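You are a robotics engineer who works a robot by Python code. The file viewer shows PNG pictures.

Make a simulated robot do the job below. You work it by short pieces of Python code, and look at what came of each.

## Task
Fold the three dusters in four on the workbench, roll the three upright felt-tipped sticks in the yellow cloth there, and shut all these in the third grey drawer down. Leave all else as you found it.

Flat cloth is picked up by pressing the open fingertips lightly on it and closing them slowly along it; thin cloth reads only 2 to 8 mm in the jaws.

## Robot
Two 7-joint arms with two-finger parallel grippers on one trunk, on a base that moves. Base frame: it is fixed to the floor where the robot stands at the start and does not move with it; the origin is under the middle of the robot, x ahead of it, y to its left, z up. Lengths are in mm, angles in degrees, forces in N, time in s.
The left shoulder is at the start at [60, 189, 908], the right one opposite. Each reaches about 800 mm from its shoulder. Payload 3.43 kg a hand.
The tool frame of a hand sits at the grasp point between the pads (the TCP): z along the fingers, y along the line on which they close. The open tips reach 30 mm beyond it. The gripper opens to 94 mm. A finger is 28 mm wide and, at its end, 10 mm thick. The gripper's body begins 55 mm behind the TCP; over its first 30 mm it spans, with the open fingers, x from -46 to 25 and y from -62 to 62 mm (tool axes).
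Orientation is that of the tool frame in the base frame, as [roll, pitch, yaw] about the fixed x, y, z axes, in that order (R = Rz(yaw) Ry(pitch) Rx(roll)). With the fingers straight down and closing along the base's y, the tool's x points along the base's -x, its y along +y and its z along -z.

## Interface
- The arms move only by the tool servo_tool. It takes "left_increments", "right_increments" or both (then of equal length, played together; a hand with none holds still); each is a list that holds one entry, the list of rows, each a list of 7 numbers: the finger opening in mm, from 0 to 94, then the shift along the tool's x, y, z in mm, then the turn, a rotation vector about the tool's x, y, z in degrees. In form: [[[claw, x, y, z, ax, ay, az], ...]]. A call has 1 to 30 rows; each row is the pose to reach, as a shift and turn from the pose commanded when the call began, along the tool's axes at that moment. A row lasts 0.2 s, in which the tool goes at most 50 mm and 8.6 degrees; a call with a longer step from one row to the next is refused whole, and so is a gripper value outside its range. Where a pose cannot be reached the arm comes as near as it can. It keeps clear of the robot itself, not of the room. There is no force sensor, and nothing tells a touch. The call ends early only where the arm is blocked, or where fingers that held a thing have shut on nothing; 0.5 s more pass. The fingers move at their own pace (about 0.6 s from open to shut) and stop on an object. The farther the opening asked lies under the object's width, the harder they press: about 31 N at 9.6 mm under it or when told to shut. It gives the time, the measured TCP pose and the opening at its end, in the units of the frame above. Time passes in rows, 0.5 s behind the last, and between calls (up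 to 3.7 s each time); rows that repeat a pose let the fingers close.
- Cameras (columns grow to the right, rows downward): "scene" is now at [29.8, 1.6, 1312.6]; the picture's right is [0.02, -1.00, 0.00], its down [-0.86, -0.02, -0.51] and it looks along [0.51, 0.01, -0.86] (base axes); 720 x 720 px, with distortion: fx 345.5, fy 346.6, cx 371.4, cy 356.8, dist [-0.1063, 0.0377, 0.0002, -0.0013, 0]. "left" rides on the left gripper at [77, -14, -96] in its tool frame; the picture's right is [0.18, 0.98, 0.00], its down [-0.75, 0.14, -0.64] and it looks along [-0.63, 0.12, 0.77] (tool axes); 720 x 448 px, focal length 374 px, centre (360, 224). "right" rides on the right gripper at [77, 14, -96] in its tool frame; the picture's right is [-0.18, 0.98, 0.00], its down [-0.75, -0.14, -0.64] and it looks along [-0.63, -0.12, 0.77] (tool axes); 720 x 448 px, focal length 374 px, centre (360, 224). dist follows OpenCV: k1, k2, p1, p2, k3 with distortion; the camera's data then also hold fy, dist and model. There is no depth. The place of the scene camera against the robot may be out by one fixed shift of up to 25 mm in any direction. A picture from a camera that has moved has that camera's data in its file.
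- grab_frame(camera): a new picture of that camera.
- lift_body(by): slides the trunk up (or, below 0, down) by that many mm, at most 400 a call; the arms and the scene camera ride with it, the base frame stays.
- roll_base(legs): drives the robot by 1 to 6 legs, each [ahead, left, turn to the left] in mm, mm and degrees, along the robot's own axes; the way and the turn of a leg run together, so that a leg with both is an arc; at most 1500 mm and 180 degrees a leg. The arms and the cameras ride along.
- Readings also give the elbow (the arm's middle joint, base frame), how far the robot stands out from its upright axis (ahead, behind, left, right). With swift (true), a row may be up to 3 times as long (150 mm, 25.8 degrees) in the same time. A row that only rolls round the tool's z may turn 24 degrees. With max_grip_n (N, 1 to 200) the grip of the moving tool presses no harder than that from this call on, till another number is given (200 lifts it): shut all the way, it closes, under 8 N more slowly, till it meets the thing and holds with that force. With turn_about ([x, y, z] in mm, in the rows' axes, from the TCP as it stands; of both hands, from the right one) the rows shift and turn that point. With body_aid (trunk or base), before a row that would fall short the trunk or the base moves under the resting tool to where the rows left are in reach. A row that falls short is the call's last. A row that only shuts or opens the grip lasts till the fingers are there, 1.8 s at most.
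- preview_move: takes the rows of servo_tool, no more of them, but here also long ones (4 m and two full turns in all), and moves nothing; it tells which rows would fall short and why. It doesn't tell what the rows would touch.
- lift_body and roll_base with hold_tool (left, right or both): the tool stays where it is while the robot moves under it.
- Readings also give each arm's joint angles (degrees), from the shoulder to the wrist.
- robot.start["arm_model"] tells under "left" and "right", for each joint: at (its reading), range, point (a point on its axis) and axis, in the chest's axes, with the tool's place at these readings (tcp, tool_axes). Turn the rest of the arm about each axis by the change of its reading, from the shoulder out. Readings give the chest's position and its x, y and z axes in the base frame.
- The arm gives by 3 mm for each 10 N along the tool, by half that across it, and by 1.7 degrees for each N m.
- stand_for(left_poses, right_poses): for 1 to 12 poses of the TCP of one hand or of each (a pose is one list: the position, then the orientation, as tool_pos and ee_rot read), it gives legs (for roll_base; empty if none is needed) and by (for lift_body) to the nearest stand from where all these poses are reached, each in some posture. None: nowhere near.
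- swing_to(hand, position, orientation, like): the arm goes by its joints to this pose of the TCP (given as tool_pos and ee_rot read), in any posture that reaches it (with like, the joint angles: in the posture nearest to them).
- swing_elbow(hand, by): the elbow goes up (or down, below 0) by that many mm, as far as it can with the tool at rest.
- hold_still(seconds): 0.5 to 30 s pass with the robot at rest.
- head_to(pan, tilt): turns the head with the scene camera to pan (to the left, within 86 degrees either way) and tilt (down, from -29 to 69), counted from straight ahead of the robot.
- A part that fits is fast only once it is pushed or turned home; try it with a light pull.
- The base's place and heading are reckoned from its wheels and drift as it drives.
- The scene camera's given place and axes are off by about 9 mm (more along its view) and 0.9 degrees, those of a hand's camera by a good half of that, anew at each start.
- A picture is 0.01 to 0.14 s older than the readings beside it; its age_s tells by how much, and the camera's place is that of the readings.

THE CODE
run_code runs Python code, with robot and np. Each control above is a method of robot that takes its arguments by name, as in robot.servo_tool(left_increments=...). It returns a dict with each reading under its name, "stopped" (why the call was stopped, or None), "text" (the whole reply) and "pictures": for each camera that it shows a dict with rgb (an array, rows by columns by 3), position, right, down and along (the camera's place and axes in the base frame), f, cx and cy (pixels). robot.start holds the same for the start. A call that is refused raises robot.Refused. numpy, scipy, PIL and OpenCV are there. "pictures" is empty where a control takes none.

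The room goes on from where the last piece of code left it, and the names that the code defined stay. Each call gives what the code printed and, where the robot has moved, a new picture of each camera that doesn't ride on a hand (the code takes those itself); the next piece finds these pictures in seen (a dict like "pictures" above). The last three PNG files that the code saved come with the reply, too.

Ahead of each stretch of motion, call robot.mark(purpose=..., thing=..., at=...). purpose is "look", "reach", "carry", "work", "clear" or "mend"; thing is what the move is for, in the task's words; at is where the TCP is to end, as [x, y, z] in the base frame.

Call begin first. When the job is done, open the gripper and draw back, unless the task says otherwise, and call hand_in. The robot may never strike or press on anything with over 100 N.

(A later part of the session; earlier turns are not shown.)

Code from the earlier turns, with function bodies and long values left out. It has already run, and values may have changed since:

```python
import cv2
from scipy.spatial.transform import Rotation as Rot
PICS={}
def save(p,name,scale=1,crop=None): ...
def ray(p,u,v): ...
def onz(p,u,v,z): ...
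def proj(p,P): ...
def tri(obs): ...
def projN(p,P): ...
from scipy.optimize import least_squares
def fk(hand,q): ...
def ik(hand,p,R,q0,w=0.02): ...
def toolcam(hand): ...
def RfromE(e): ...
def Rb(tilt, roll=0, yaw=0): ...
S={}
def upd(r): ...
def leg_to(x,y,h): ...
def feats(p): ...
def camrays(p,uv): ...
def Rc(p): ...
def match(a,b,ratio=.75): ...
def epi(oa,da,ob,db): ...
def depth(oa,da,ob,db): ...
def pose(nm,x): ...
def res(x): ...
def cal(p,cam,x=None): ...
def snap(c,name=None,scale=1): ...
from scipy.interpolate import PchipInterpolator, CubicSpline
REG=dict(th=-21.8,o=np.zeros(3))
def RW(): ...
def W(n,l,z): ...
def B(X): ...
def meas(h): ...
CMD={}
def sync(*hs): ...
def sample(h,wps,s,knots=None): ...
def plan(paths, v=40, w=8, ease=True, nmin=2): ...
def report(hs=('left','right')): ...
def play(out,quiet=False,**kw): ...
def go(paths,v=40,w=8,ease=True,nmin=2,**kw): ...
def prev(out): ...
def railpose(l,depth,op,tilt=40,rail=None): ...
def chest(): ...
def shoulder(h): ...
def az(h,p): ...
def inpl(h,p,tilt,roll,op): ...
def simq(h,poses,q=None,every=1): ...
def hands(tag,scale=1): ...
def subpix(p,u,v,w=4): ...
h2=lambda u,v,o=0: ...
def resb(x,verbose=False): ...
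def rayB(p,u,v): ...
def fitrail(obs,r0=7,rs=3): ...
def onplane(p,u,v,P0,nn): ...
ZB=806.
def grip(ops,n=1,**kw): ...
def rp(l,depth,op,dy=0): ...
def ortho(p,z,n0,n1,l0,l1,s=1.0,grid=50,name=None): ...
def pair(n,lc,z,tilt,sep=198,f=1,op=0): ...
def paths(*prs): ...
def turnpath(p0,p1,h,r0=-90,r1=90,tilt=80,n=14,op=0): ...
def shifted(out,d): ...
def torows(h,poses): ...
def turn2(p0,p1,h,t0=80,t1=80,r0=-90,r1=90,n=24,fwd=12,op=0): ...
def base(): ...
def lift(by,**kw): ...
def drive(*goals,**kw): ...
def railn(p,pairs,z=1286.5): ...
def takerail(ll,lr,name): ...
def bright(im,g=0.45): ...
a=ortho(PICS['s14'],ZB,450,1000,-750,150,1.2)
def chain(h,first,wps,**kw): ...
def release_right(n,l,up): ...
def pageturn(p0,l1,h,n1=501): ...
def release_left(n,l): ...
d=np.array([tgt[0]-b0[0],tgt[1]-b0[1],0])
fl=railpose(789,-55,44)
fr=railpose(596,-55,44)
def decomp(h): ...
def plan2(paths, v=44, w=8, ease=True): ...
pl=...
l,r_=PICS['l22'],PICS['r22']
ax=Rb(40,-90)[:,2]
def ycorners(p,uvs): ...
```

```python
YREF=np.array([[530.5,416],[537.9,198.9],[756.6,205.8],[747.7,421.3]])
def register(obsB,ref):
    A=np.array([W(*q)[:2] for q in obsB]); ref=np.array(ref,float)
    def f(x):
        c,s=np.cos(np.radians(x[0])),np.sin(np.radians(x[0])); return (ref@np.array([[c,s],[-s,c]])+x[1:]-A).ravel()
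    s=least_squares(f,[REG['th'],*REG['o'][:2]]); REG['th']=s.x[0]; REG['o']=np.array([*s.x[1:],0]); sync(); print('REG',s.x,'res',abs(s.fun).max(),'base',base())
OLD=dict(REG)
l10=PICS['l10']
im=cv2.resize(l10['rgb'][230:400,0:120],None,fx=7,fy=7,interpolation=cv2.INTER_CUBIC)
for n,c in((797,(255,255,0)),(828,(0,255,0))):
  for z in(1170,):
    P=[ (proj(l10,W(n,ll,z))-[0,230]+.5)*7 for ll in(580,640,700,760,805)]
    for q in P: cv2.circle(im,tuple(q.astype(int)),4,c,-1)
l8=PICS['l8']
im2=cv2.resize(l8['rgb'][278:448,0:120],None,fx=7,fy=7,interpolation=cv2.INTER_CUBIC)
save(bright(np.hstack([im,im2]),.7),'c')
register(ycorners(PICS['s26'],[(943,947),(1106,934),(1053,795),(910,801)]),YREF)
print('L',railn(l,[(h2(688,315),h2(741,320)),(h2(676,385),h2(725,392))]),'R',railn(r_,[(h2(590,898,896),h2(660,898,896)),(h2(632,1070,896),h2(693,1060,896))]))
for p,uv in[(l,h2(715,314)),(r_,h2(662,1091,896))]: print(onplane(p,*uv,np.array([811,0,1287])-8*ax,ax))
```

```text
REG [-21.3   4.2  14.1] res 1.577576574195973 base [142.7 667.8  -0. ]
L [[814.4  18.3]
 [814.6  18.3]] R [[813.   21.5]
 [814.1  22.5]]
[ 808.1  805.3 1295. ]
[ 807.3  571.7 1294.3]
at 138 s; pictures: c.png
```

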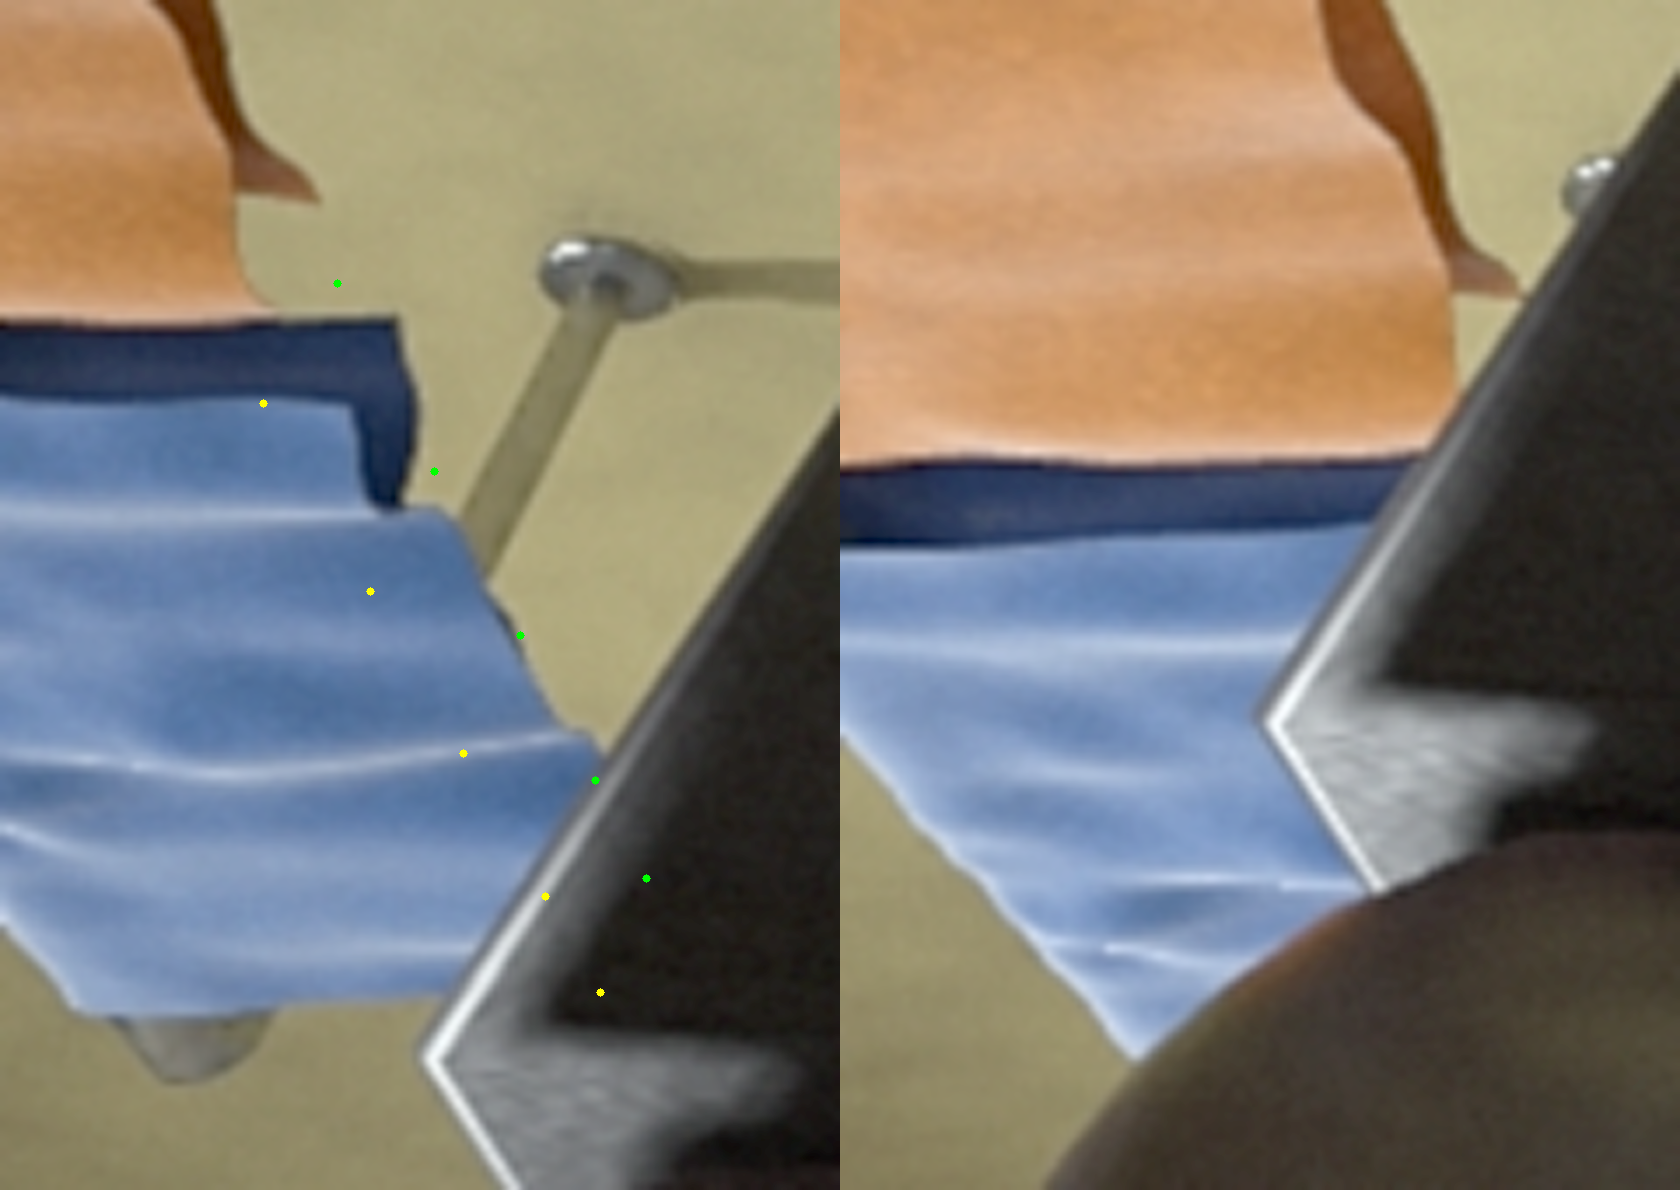

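```python
RAIL=np.array([813.5,0,1286.7])
robot.mark(purpose='reach',thing='the blue duster',at=W(*railpose(787,53,44)[0]).tolist())
a=plan({'left':[rp(787,-18,44),rp(787,30,44,3),rp(787,37,44,12)],'right':[rp(593,-18,44),rp(593,30,44),rp(593,37,44)]},v=18)
a['left']+=[rp(787,38,44,12.5),rp(787,43,44,12.5),rp(787,48,44,12.5),rp(787,53,44,12.5),rp(787,54,44,12.5)]
a['right']+=[rp(593,d_,44) for d_ in(39,43,48,52,53)]
play(a)
hands('23',2); p=snap('scene','s27'); save(np.vstack([PICS['s26']['rgb'][210:310,270:450],p['rgb'][210:310,270:450]]),'c',6)
```

```text
rows 13 t 142.0
left [ 820.5  784.9 1262.5] err(tool) [ 2.1 -2.3 -1. ] rot [ 0.2 -0.   0.1] open 43.6 q [-8.6, 36.3, 0.8, 70.2, -10.4, 33.0, 105.2]
right [ 827.8  591.6 1271.1] err(tool) [ 1.4 -0.9 -1.8] rot [ 0.1 -0.  -0. ] open 43.6 q [-12.9, 36.2, 7.9, 58.1, -13.2, 39.0, -69.8]
at 142 s; pictures: scene, hands.png, s27.png, c.png
```

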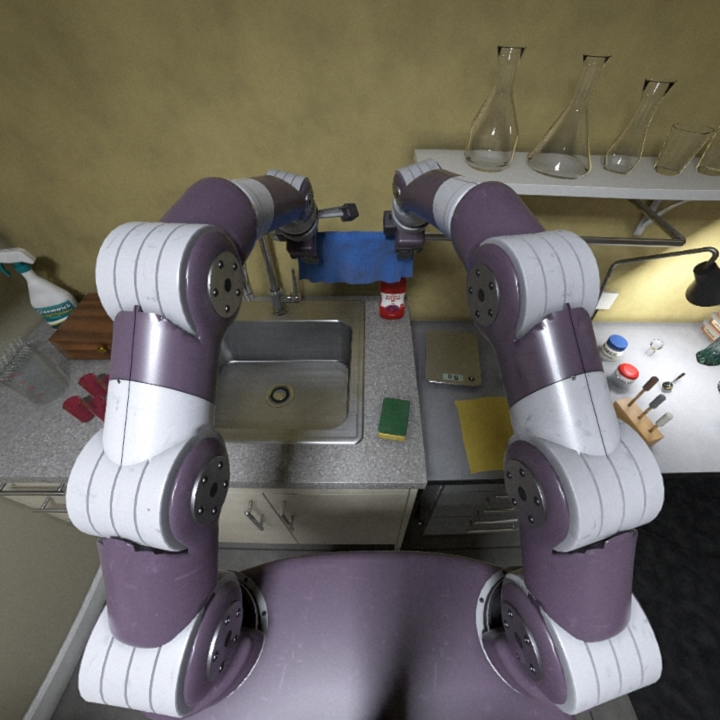

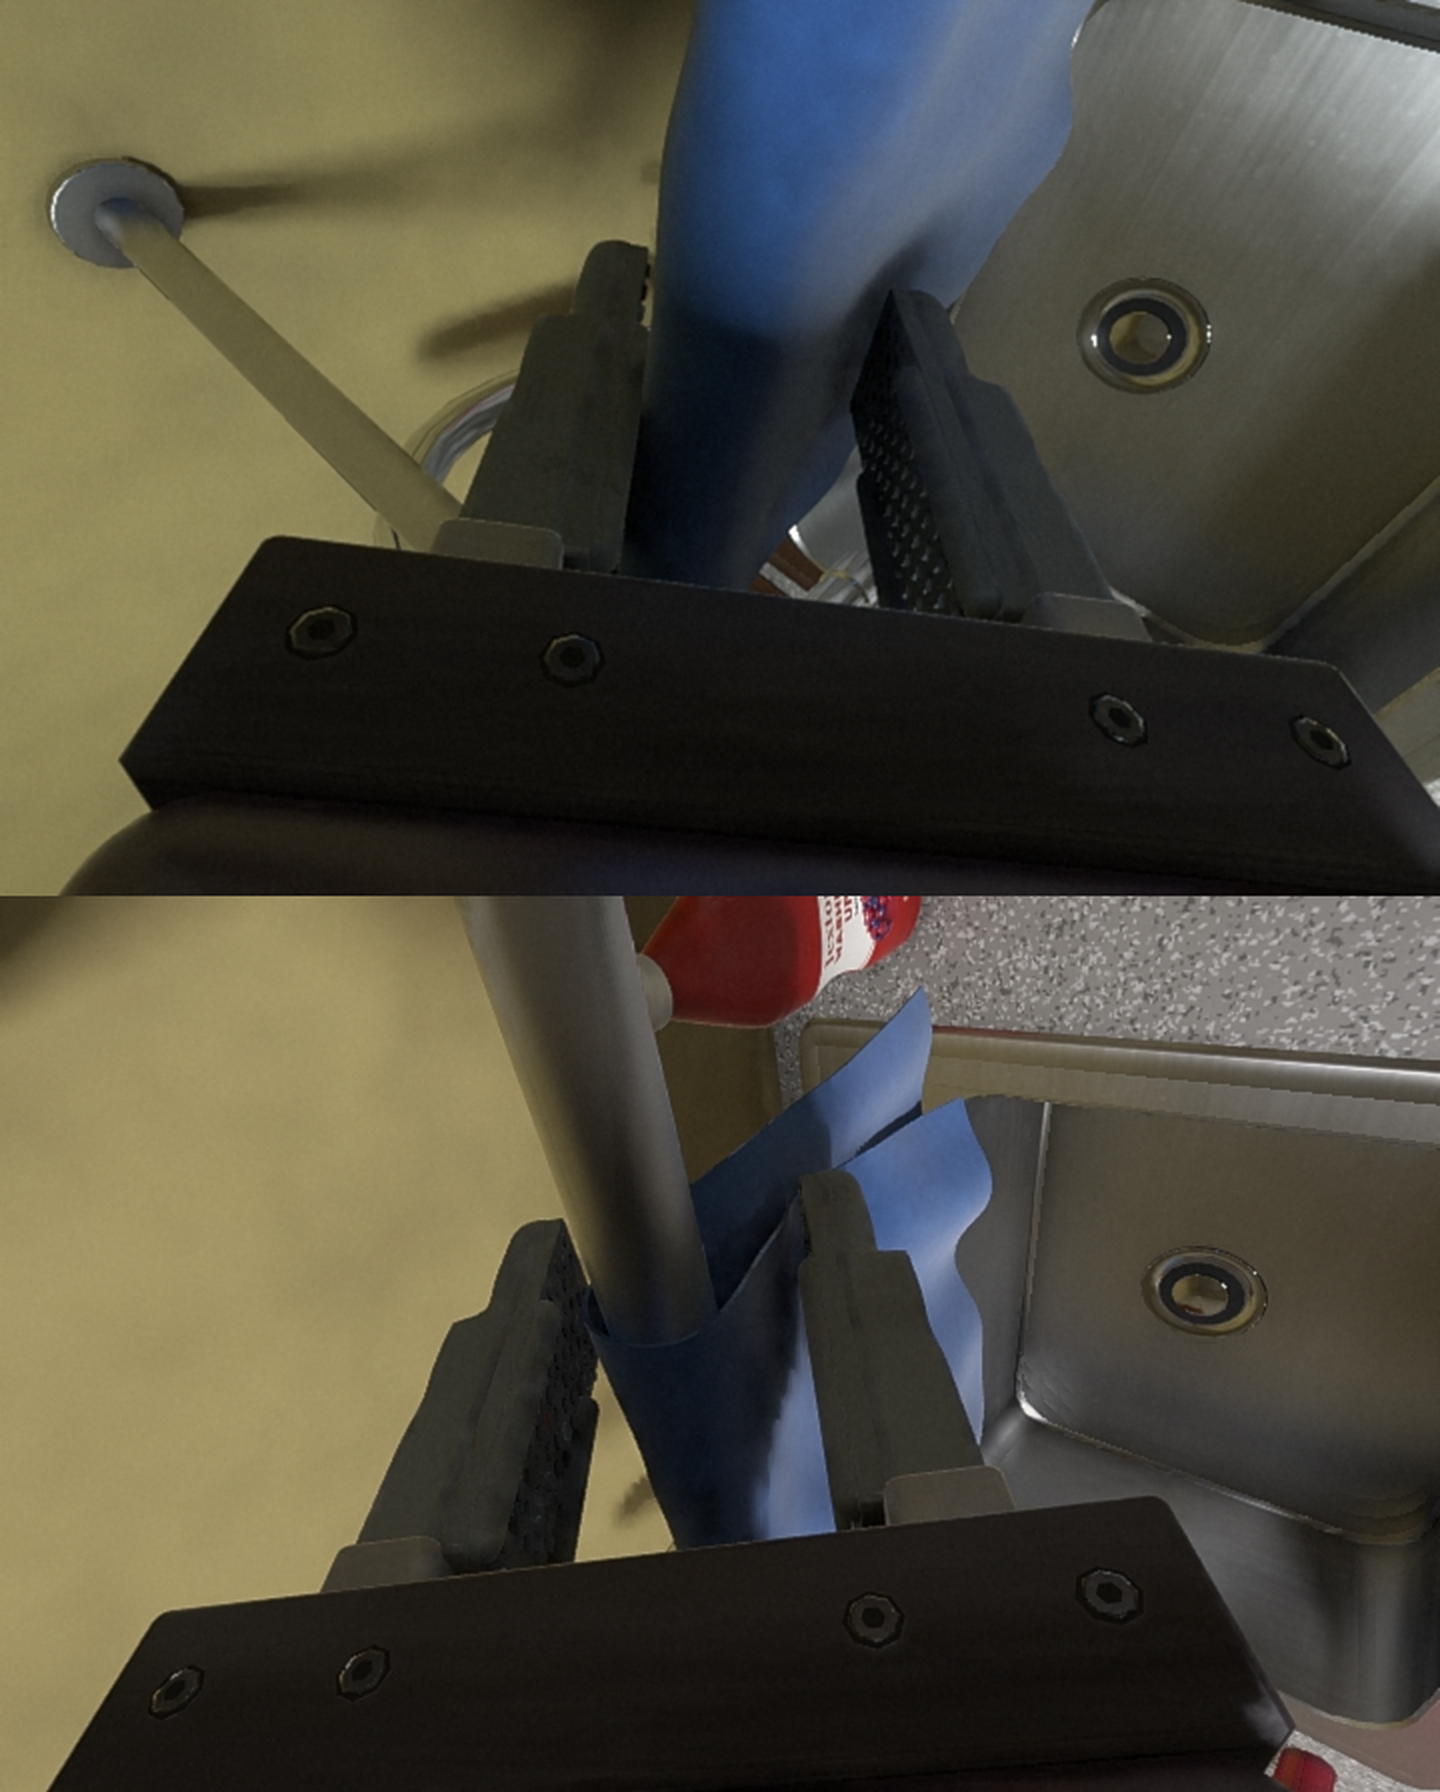

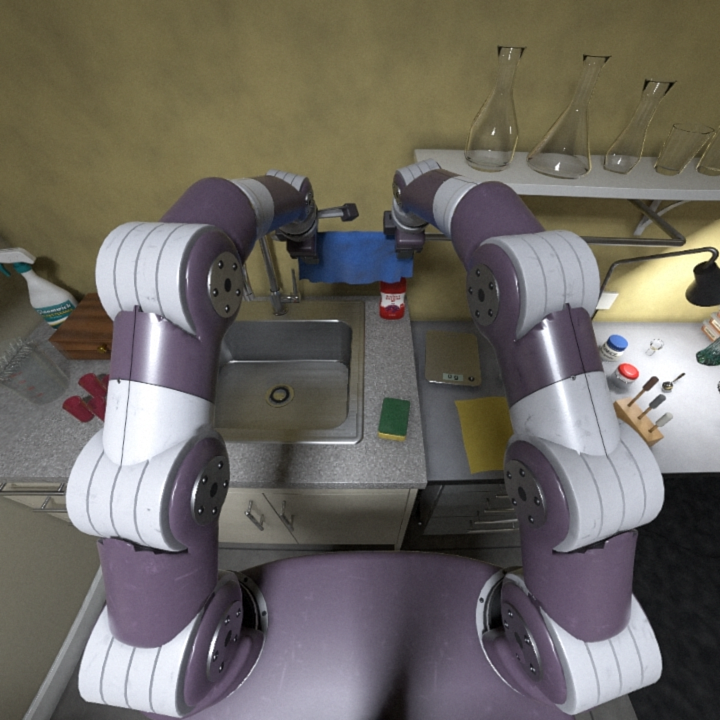

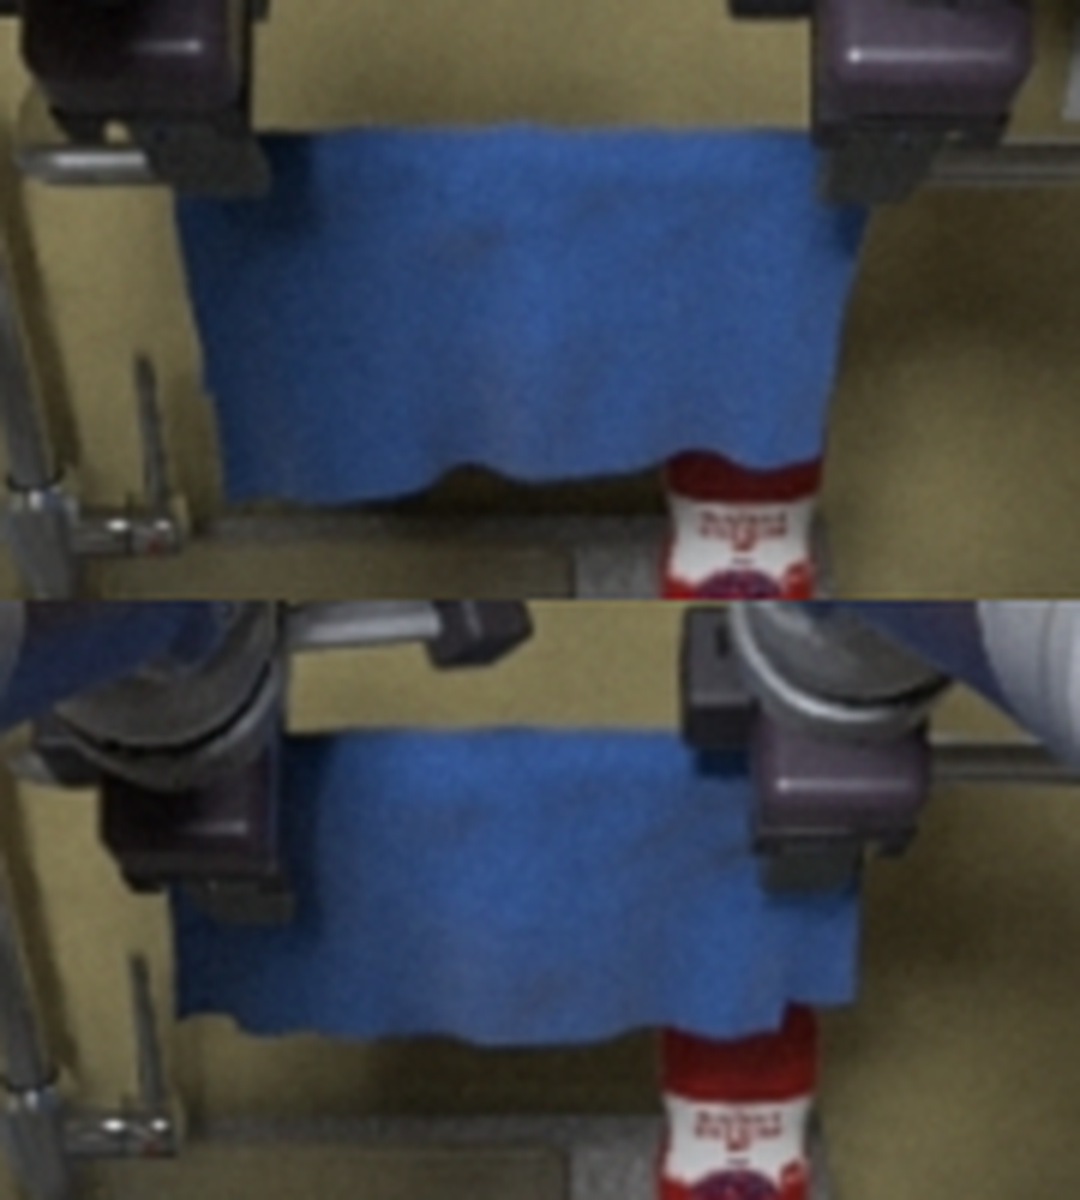

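```python
play({'left':[rp(787,53,44,5),rp(787,53,44,0),rp(787,53,0,0)],'right':[rp(593,53,44),rp(593,53,44),rp(593,53,0)]},max_grip_n=9)
if max(S['left_opening'],S['right_opening'])>25: upd(robot.hold_still(seconds=.8)); report()
robot.mark(purpose='carry',thing='the blue duster',at=W(*railpose(787,-22,0)[0]).tolist())
ok=all(19<S[h+'_opening']<25 and abs((CMD[h][1].T@(meas(h)[0]-CMD[h][0]))[1])<2.2 for h in('left','right'))
if ok: go({'left':[rp(787,-22,0,0)],'right':[rp(593,-22,0,0)]},v=6.5)
hands('24',2)
```

```text
rows 3 t 145.6
left [ 827.6  785.2 1269.8] err(tool) [ 1.8  0.  -1. ] rot [ 0.1 -0.   0.1] open 22.4 q [-8.3, 38.4, -0.5, 66.7, -9.3, 35.8, 103.8]
right [ 827.7  592.  1271.7] err(tool) [ 1.  -1.2 -2.4] rot [0.1 0.  0.2] open 22.4 q [-13.0, 36.4, 7.8, 57.8, -13.2, 39.3, -69.6]
rows 14 t 148.9
left [ 778.8  785.6 1328. ] err(tool) [ 1.4  0.1 -2. ] rot [ 0.1 -0.2 -0.1] open 6.4 q [-9.3, 27.1, -0.9, 74.6, -9.7, 39.7, 104.7]
right [ 778.8  591.9 1328.8] err(tool) [ 1.1 -0.5 -2.6] rot [ 0.  -0.   0.1] open 12.4 q [-14.3, 24.9, 8.0, 65.8, -13.5, 42.9, -68.9]
at 151 s; pictures: scene, hands.png
```

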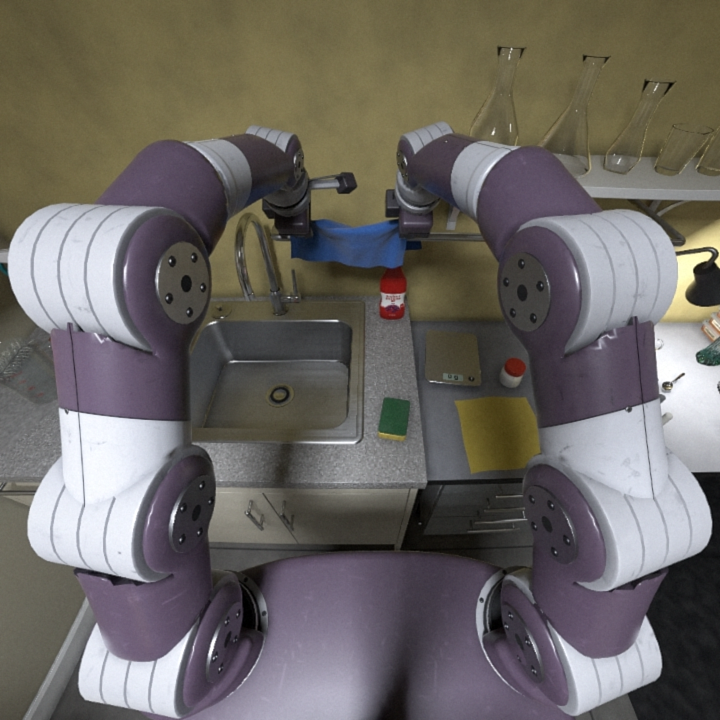

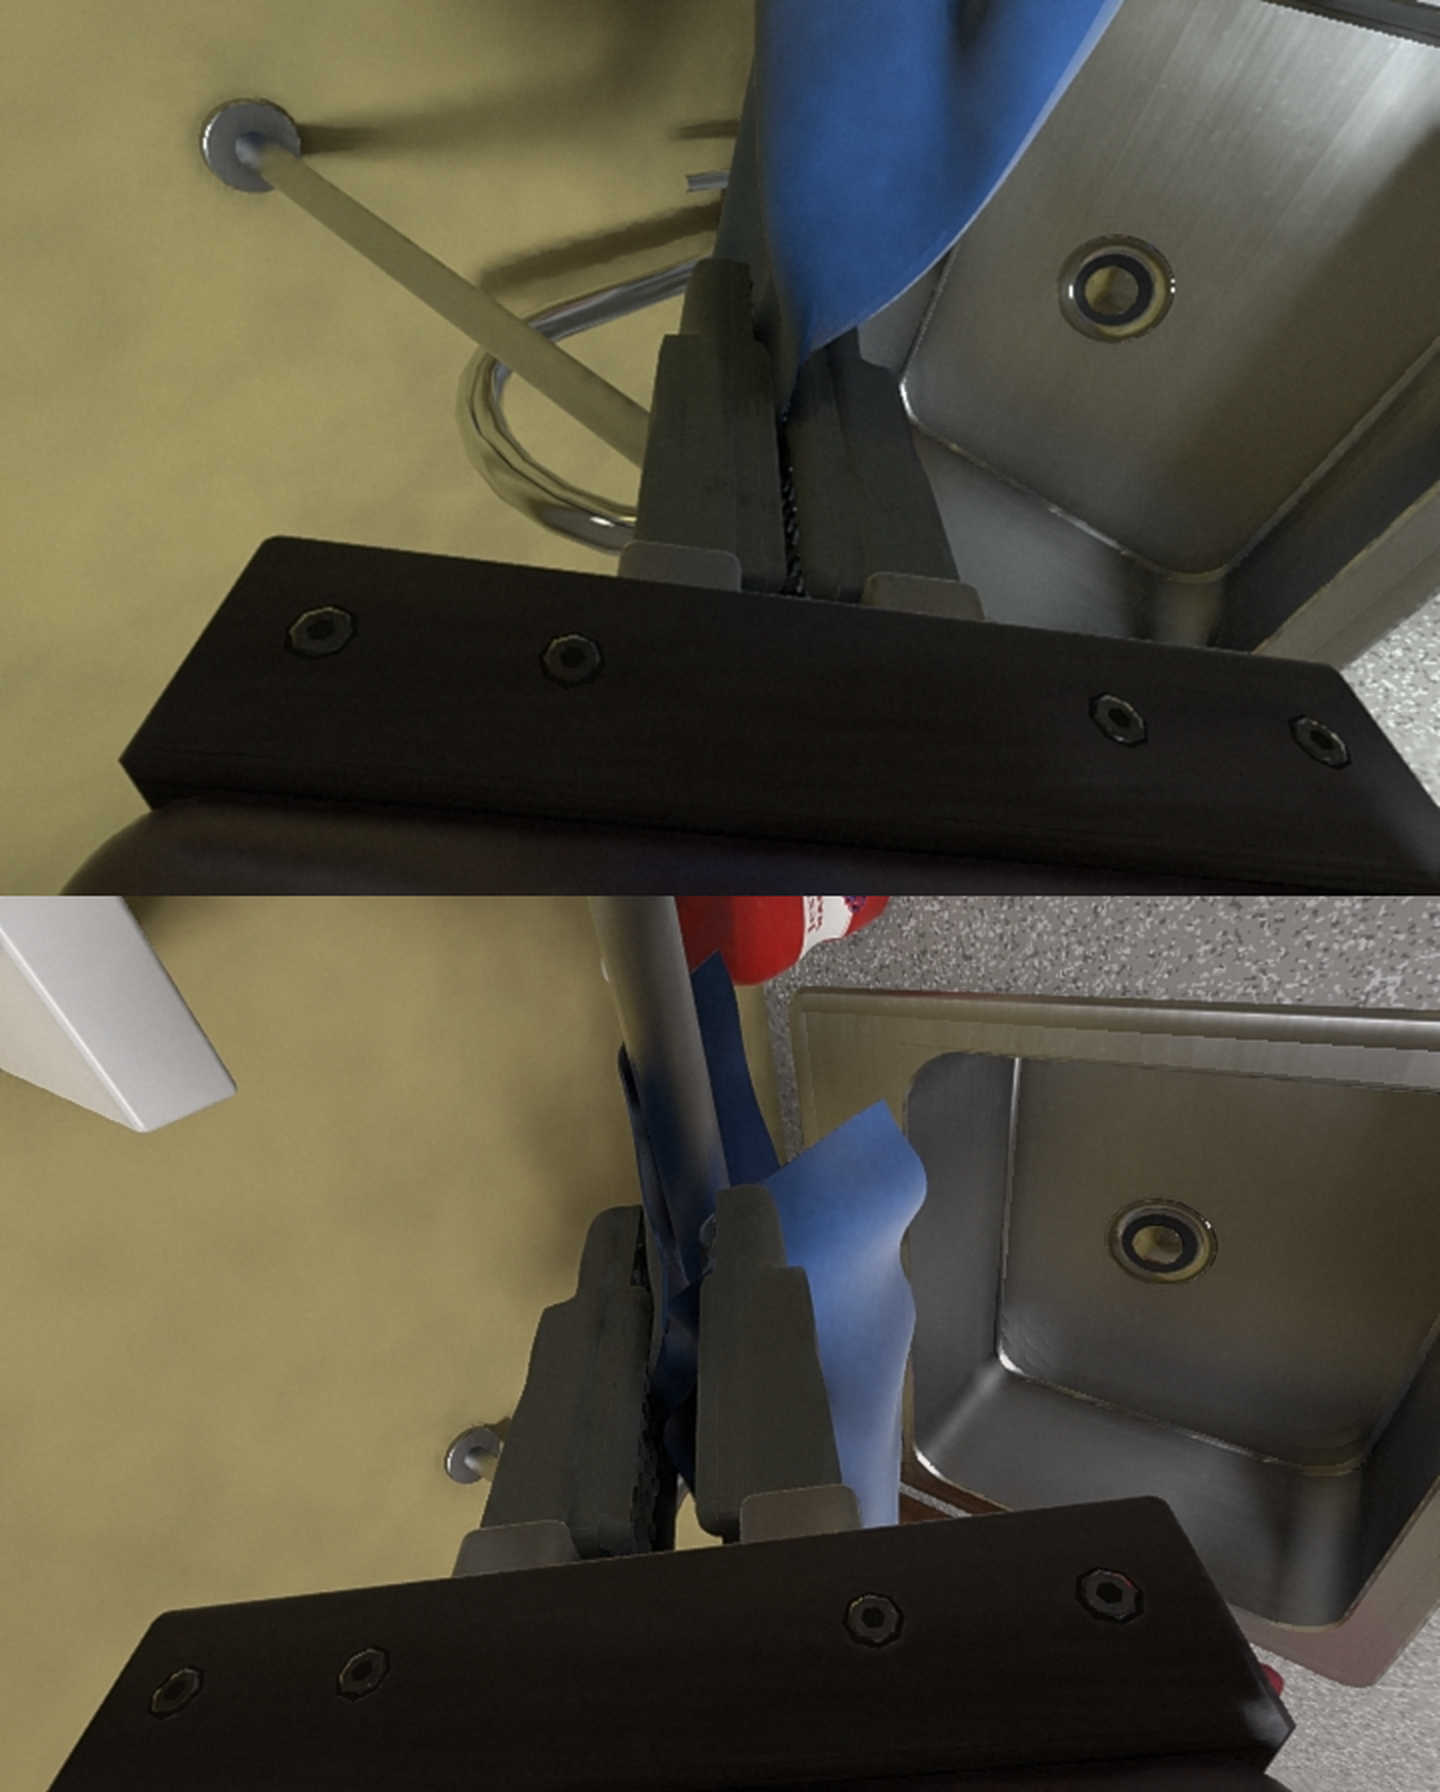

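```python
p=snap('scene','s28'); save(bright(p['rgb'][195:300,265:450],.7),'c',7)
r24=PICS['r24']
for nm,uv,n in(('back corner',(720,950),832),('front corner',(885,1101),795)): print(nm,onplane(r24,*h2(*uv,896),[n,0,0],np.array([1.,0,0])))
r22=PICS['r22']
for nm,uv,n in(('back corner0',(860,967),832),('front corner0',(917,972),803)): print(nm,onplane(r22,*h2(*uv,896),[n,0,0],np.array([1.,0,0])))
save(bright(r24['rgb'][0:340,260:500],.6),'c2',4)
```

```text
back corner [ 832.   555.1 1245.3]
front corner [ 795.   592.  1236.4]
back corner0 [ 832.   584.3 1168.5]
front corner0 [ 803.   581.5 1181.2]
at 154 s; pictures: s28.png, c.png, c2.png
```

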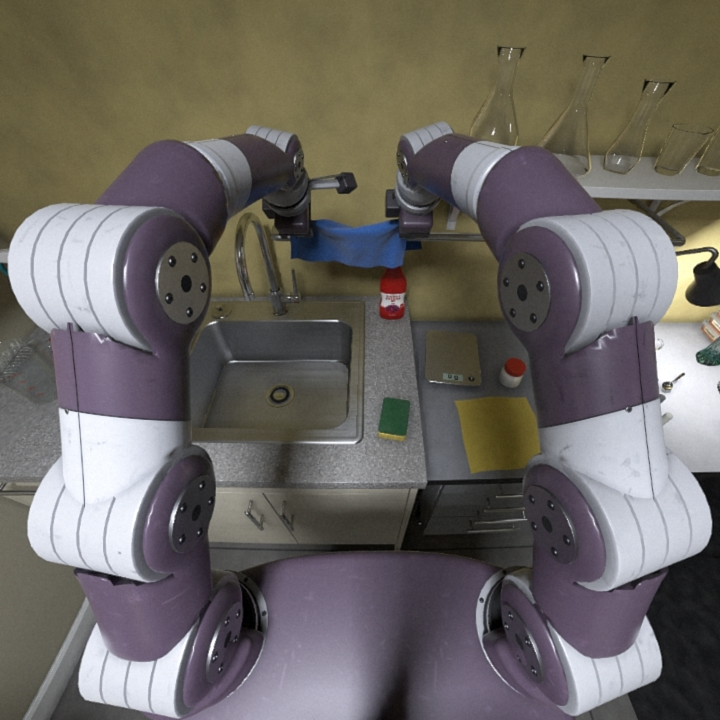

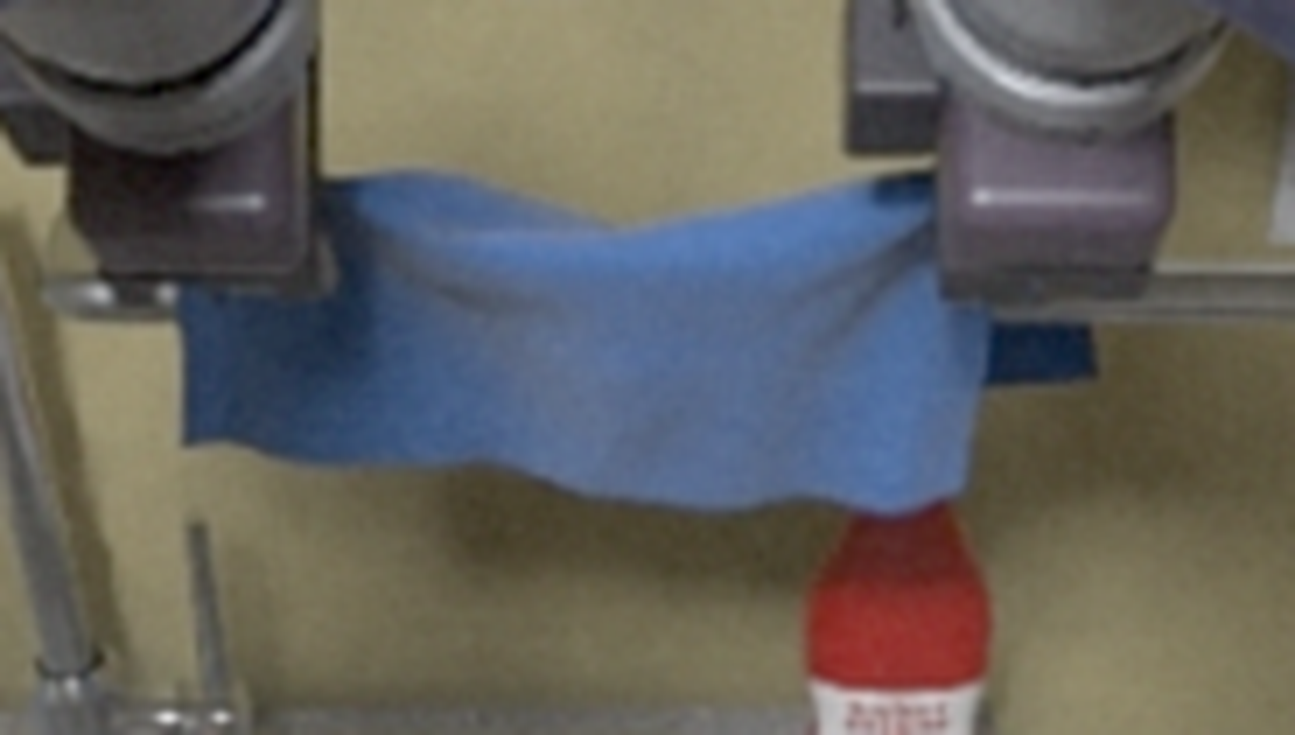

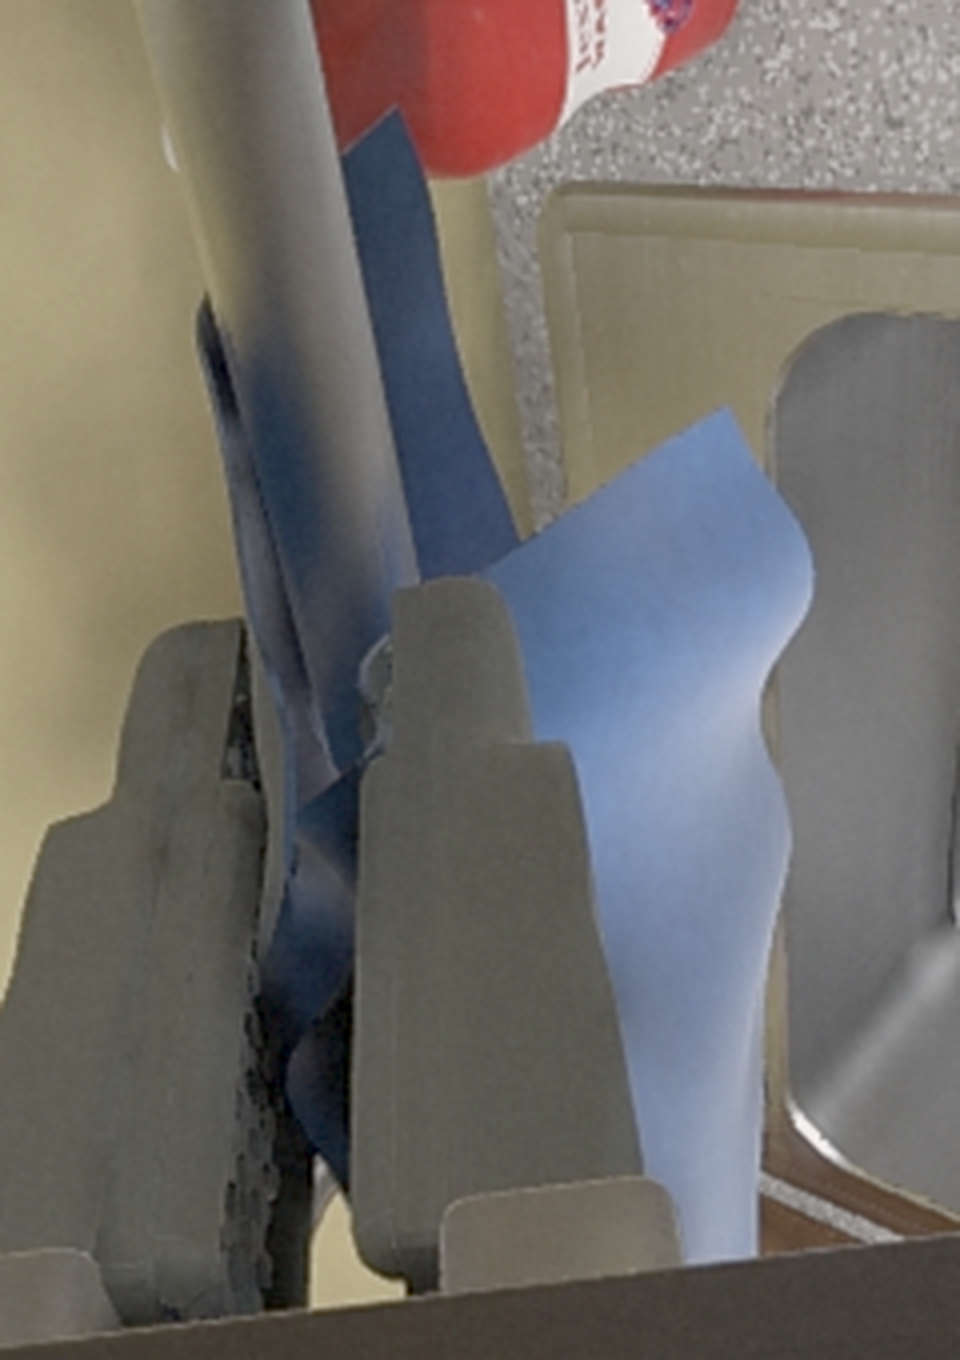

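```python
robot.mark(purpose='carry',thing='the blue duster',at=W(600,-150,1327).tolist())
drive((40,630,0),(-30,-270,0)); report()
hands('25',2); p=snap('scene','s29',2)
a=ortho(PICS['s25'],ZB,450,1000,-750,450,1.2);b=ortho(p,ZB,450,1000,-750,450,1.2); save(np.vstack([a,b]),'o')
```

```text
drive None [] [ -31.4 -283.8    0.2]
left [ 605.4 -160.4 1329.3] err(tool) [0. 0. 0.] rot [0. 0. 0.] open 6.8 q [-10.9, 27.6, -1.1, 73.8, -11.7, 40.5, 107.0]
right [ 606.9 -354.9 1329.9] err(tool) [0. 0. 0.] rot [0. 0. 0.] open 6.4 q [-12.8, 24.2, 8.3, 66.7, -11.9, 42.0, -70.8]
at 164 s; pictures: scene, hands.png, s29.png, o.png
```

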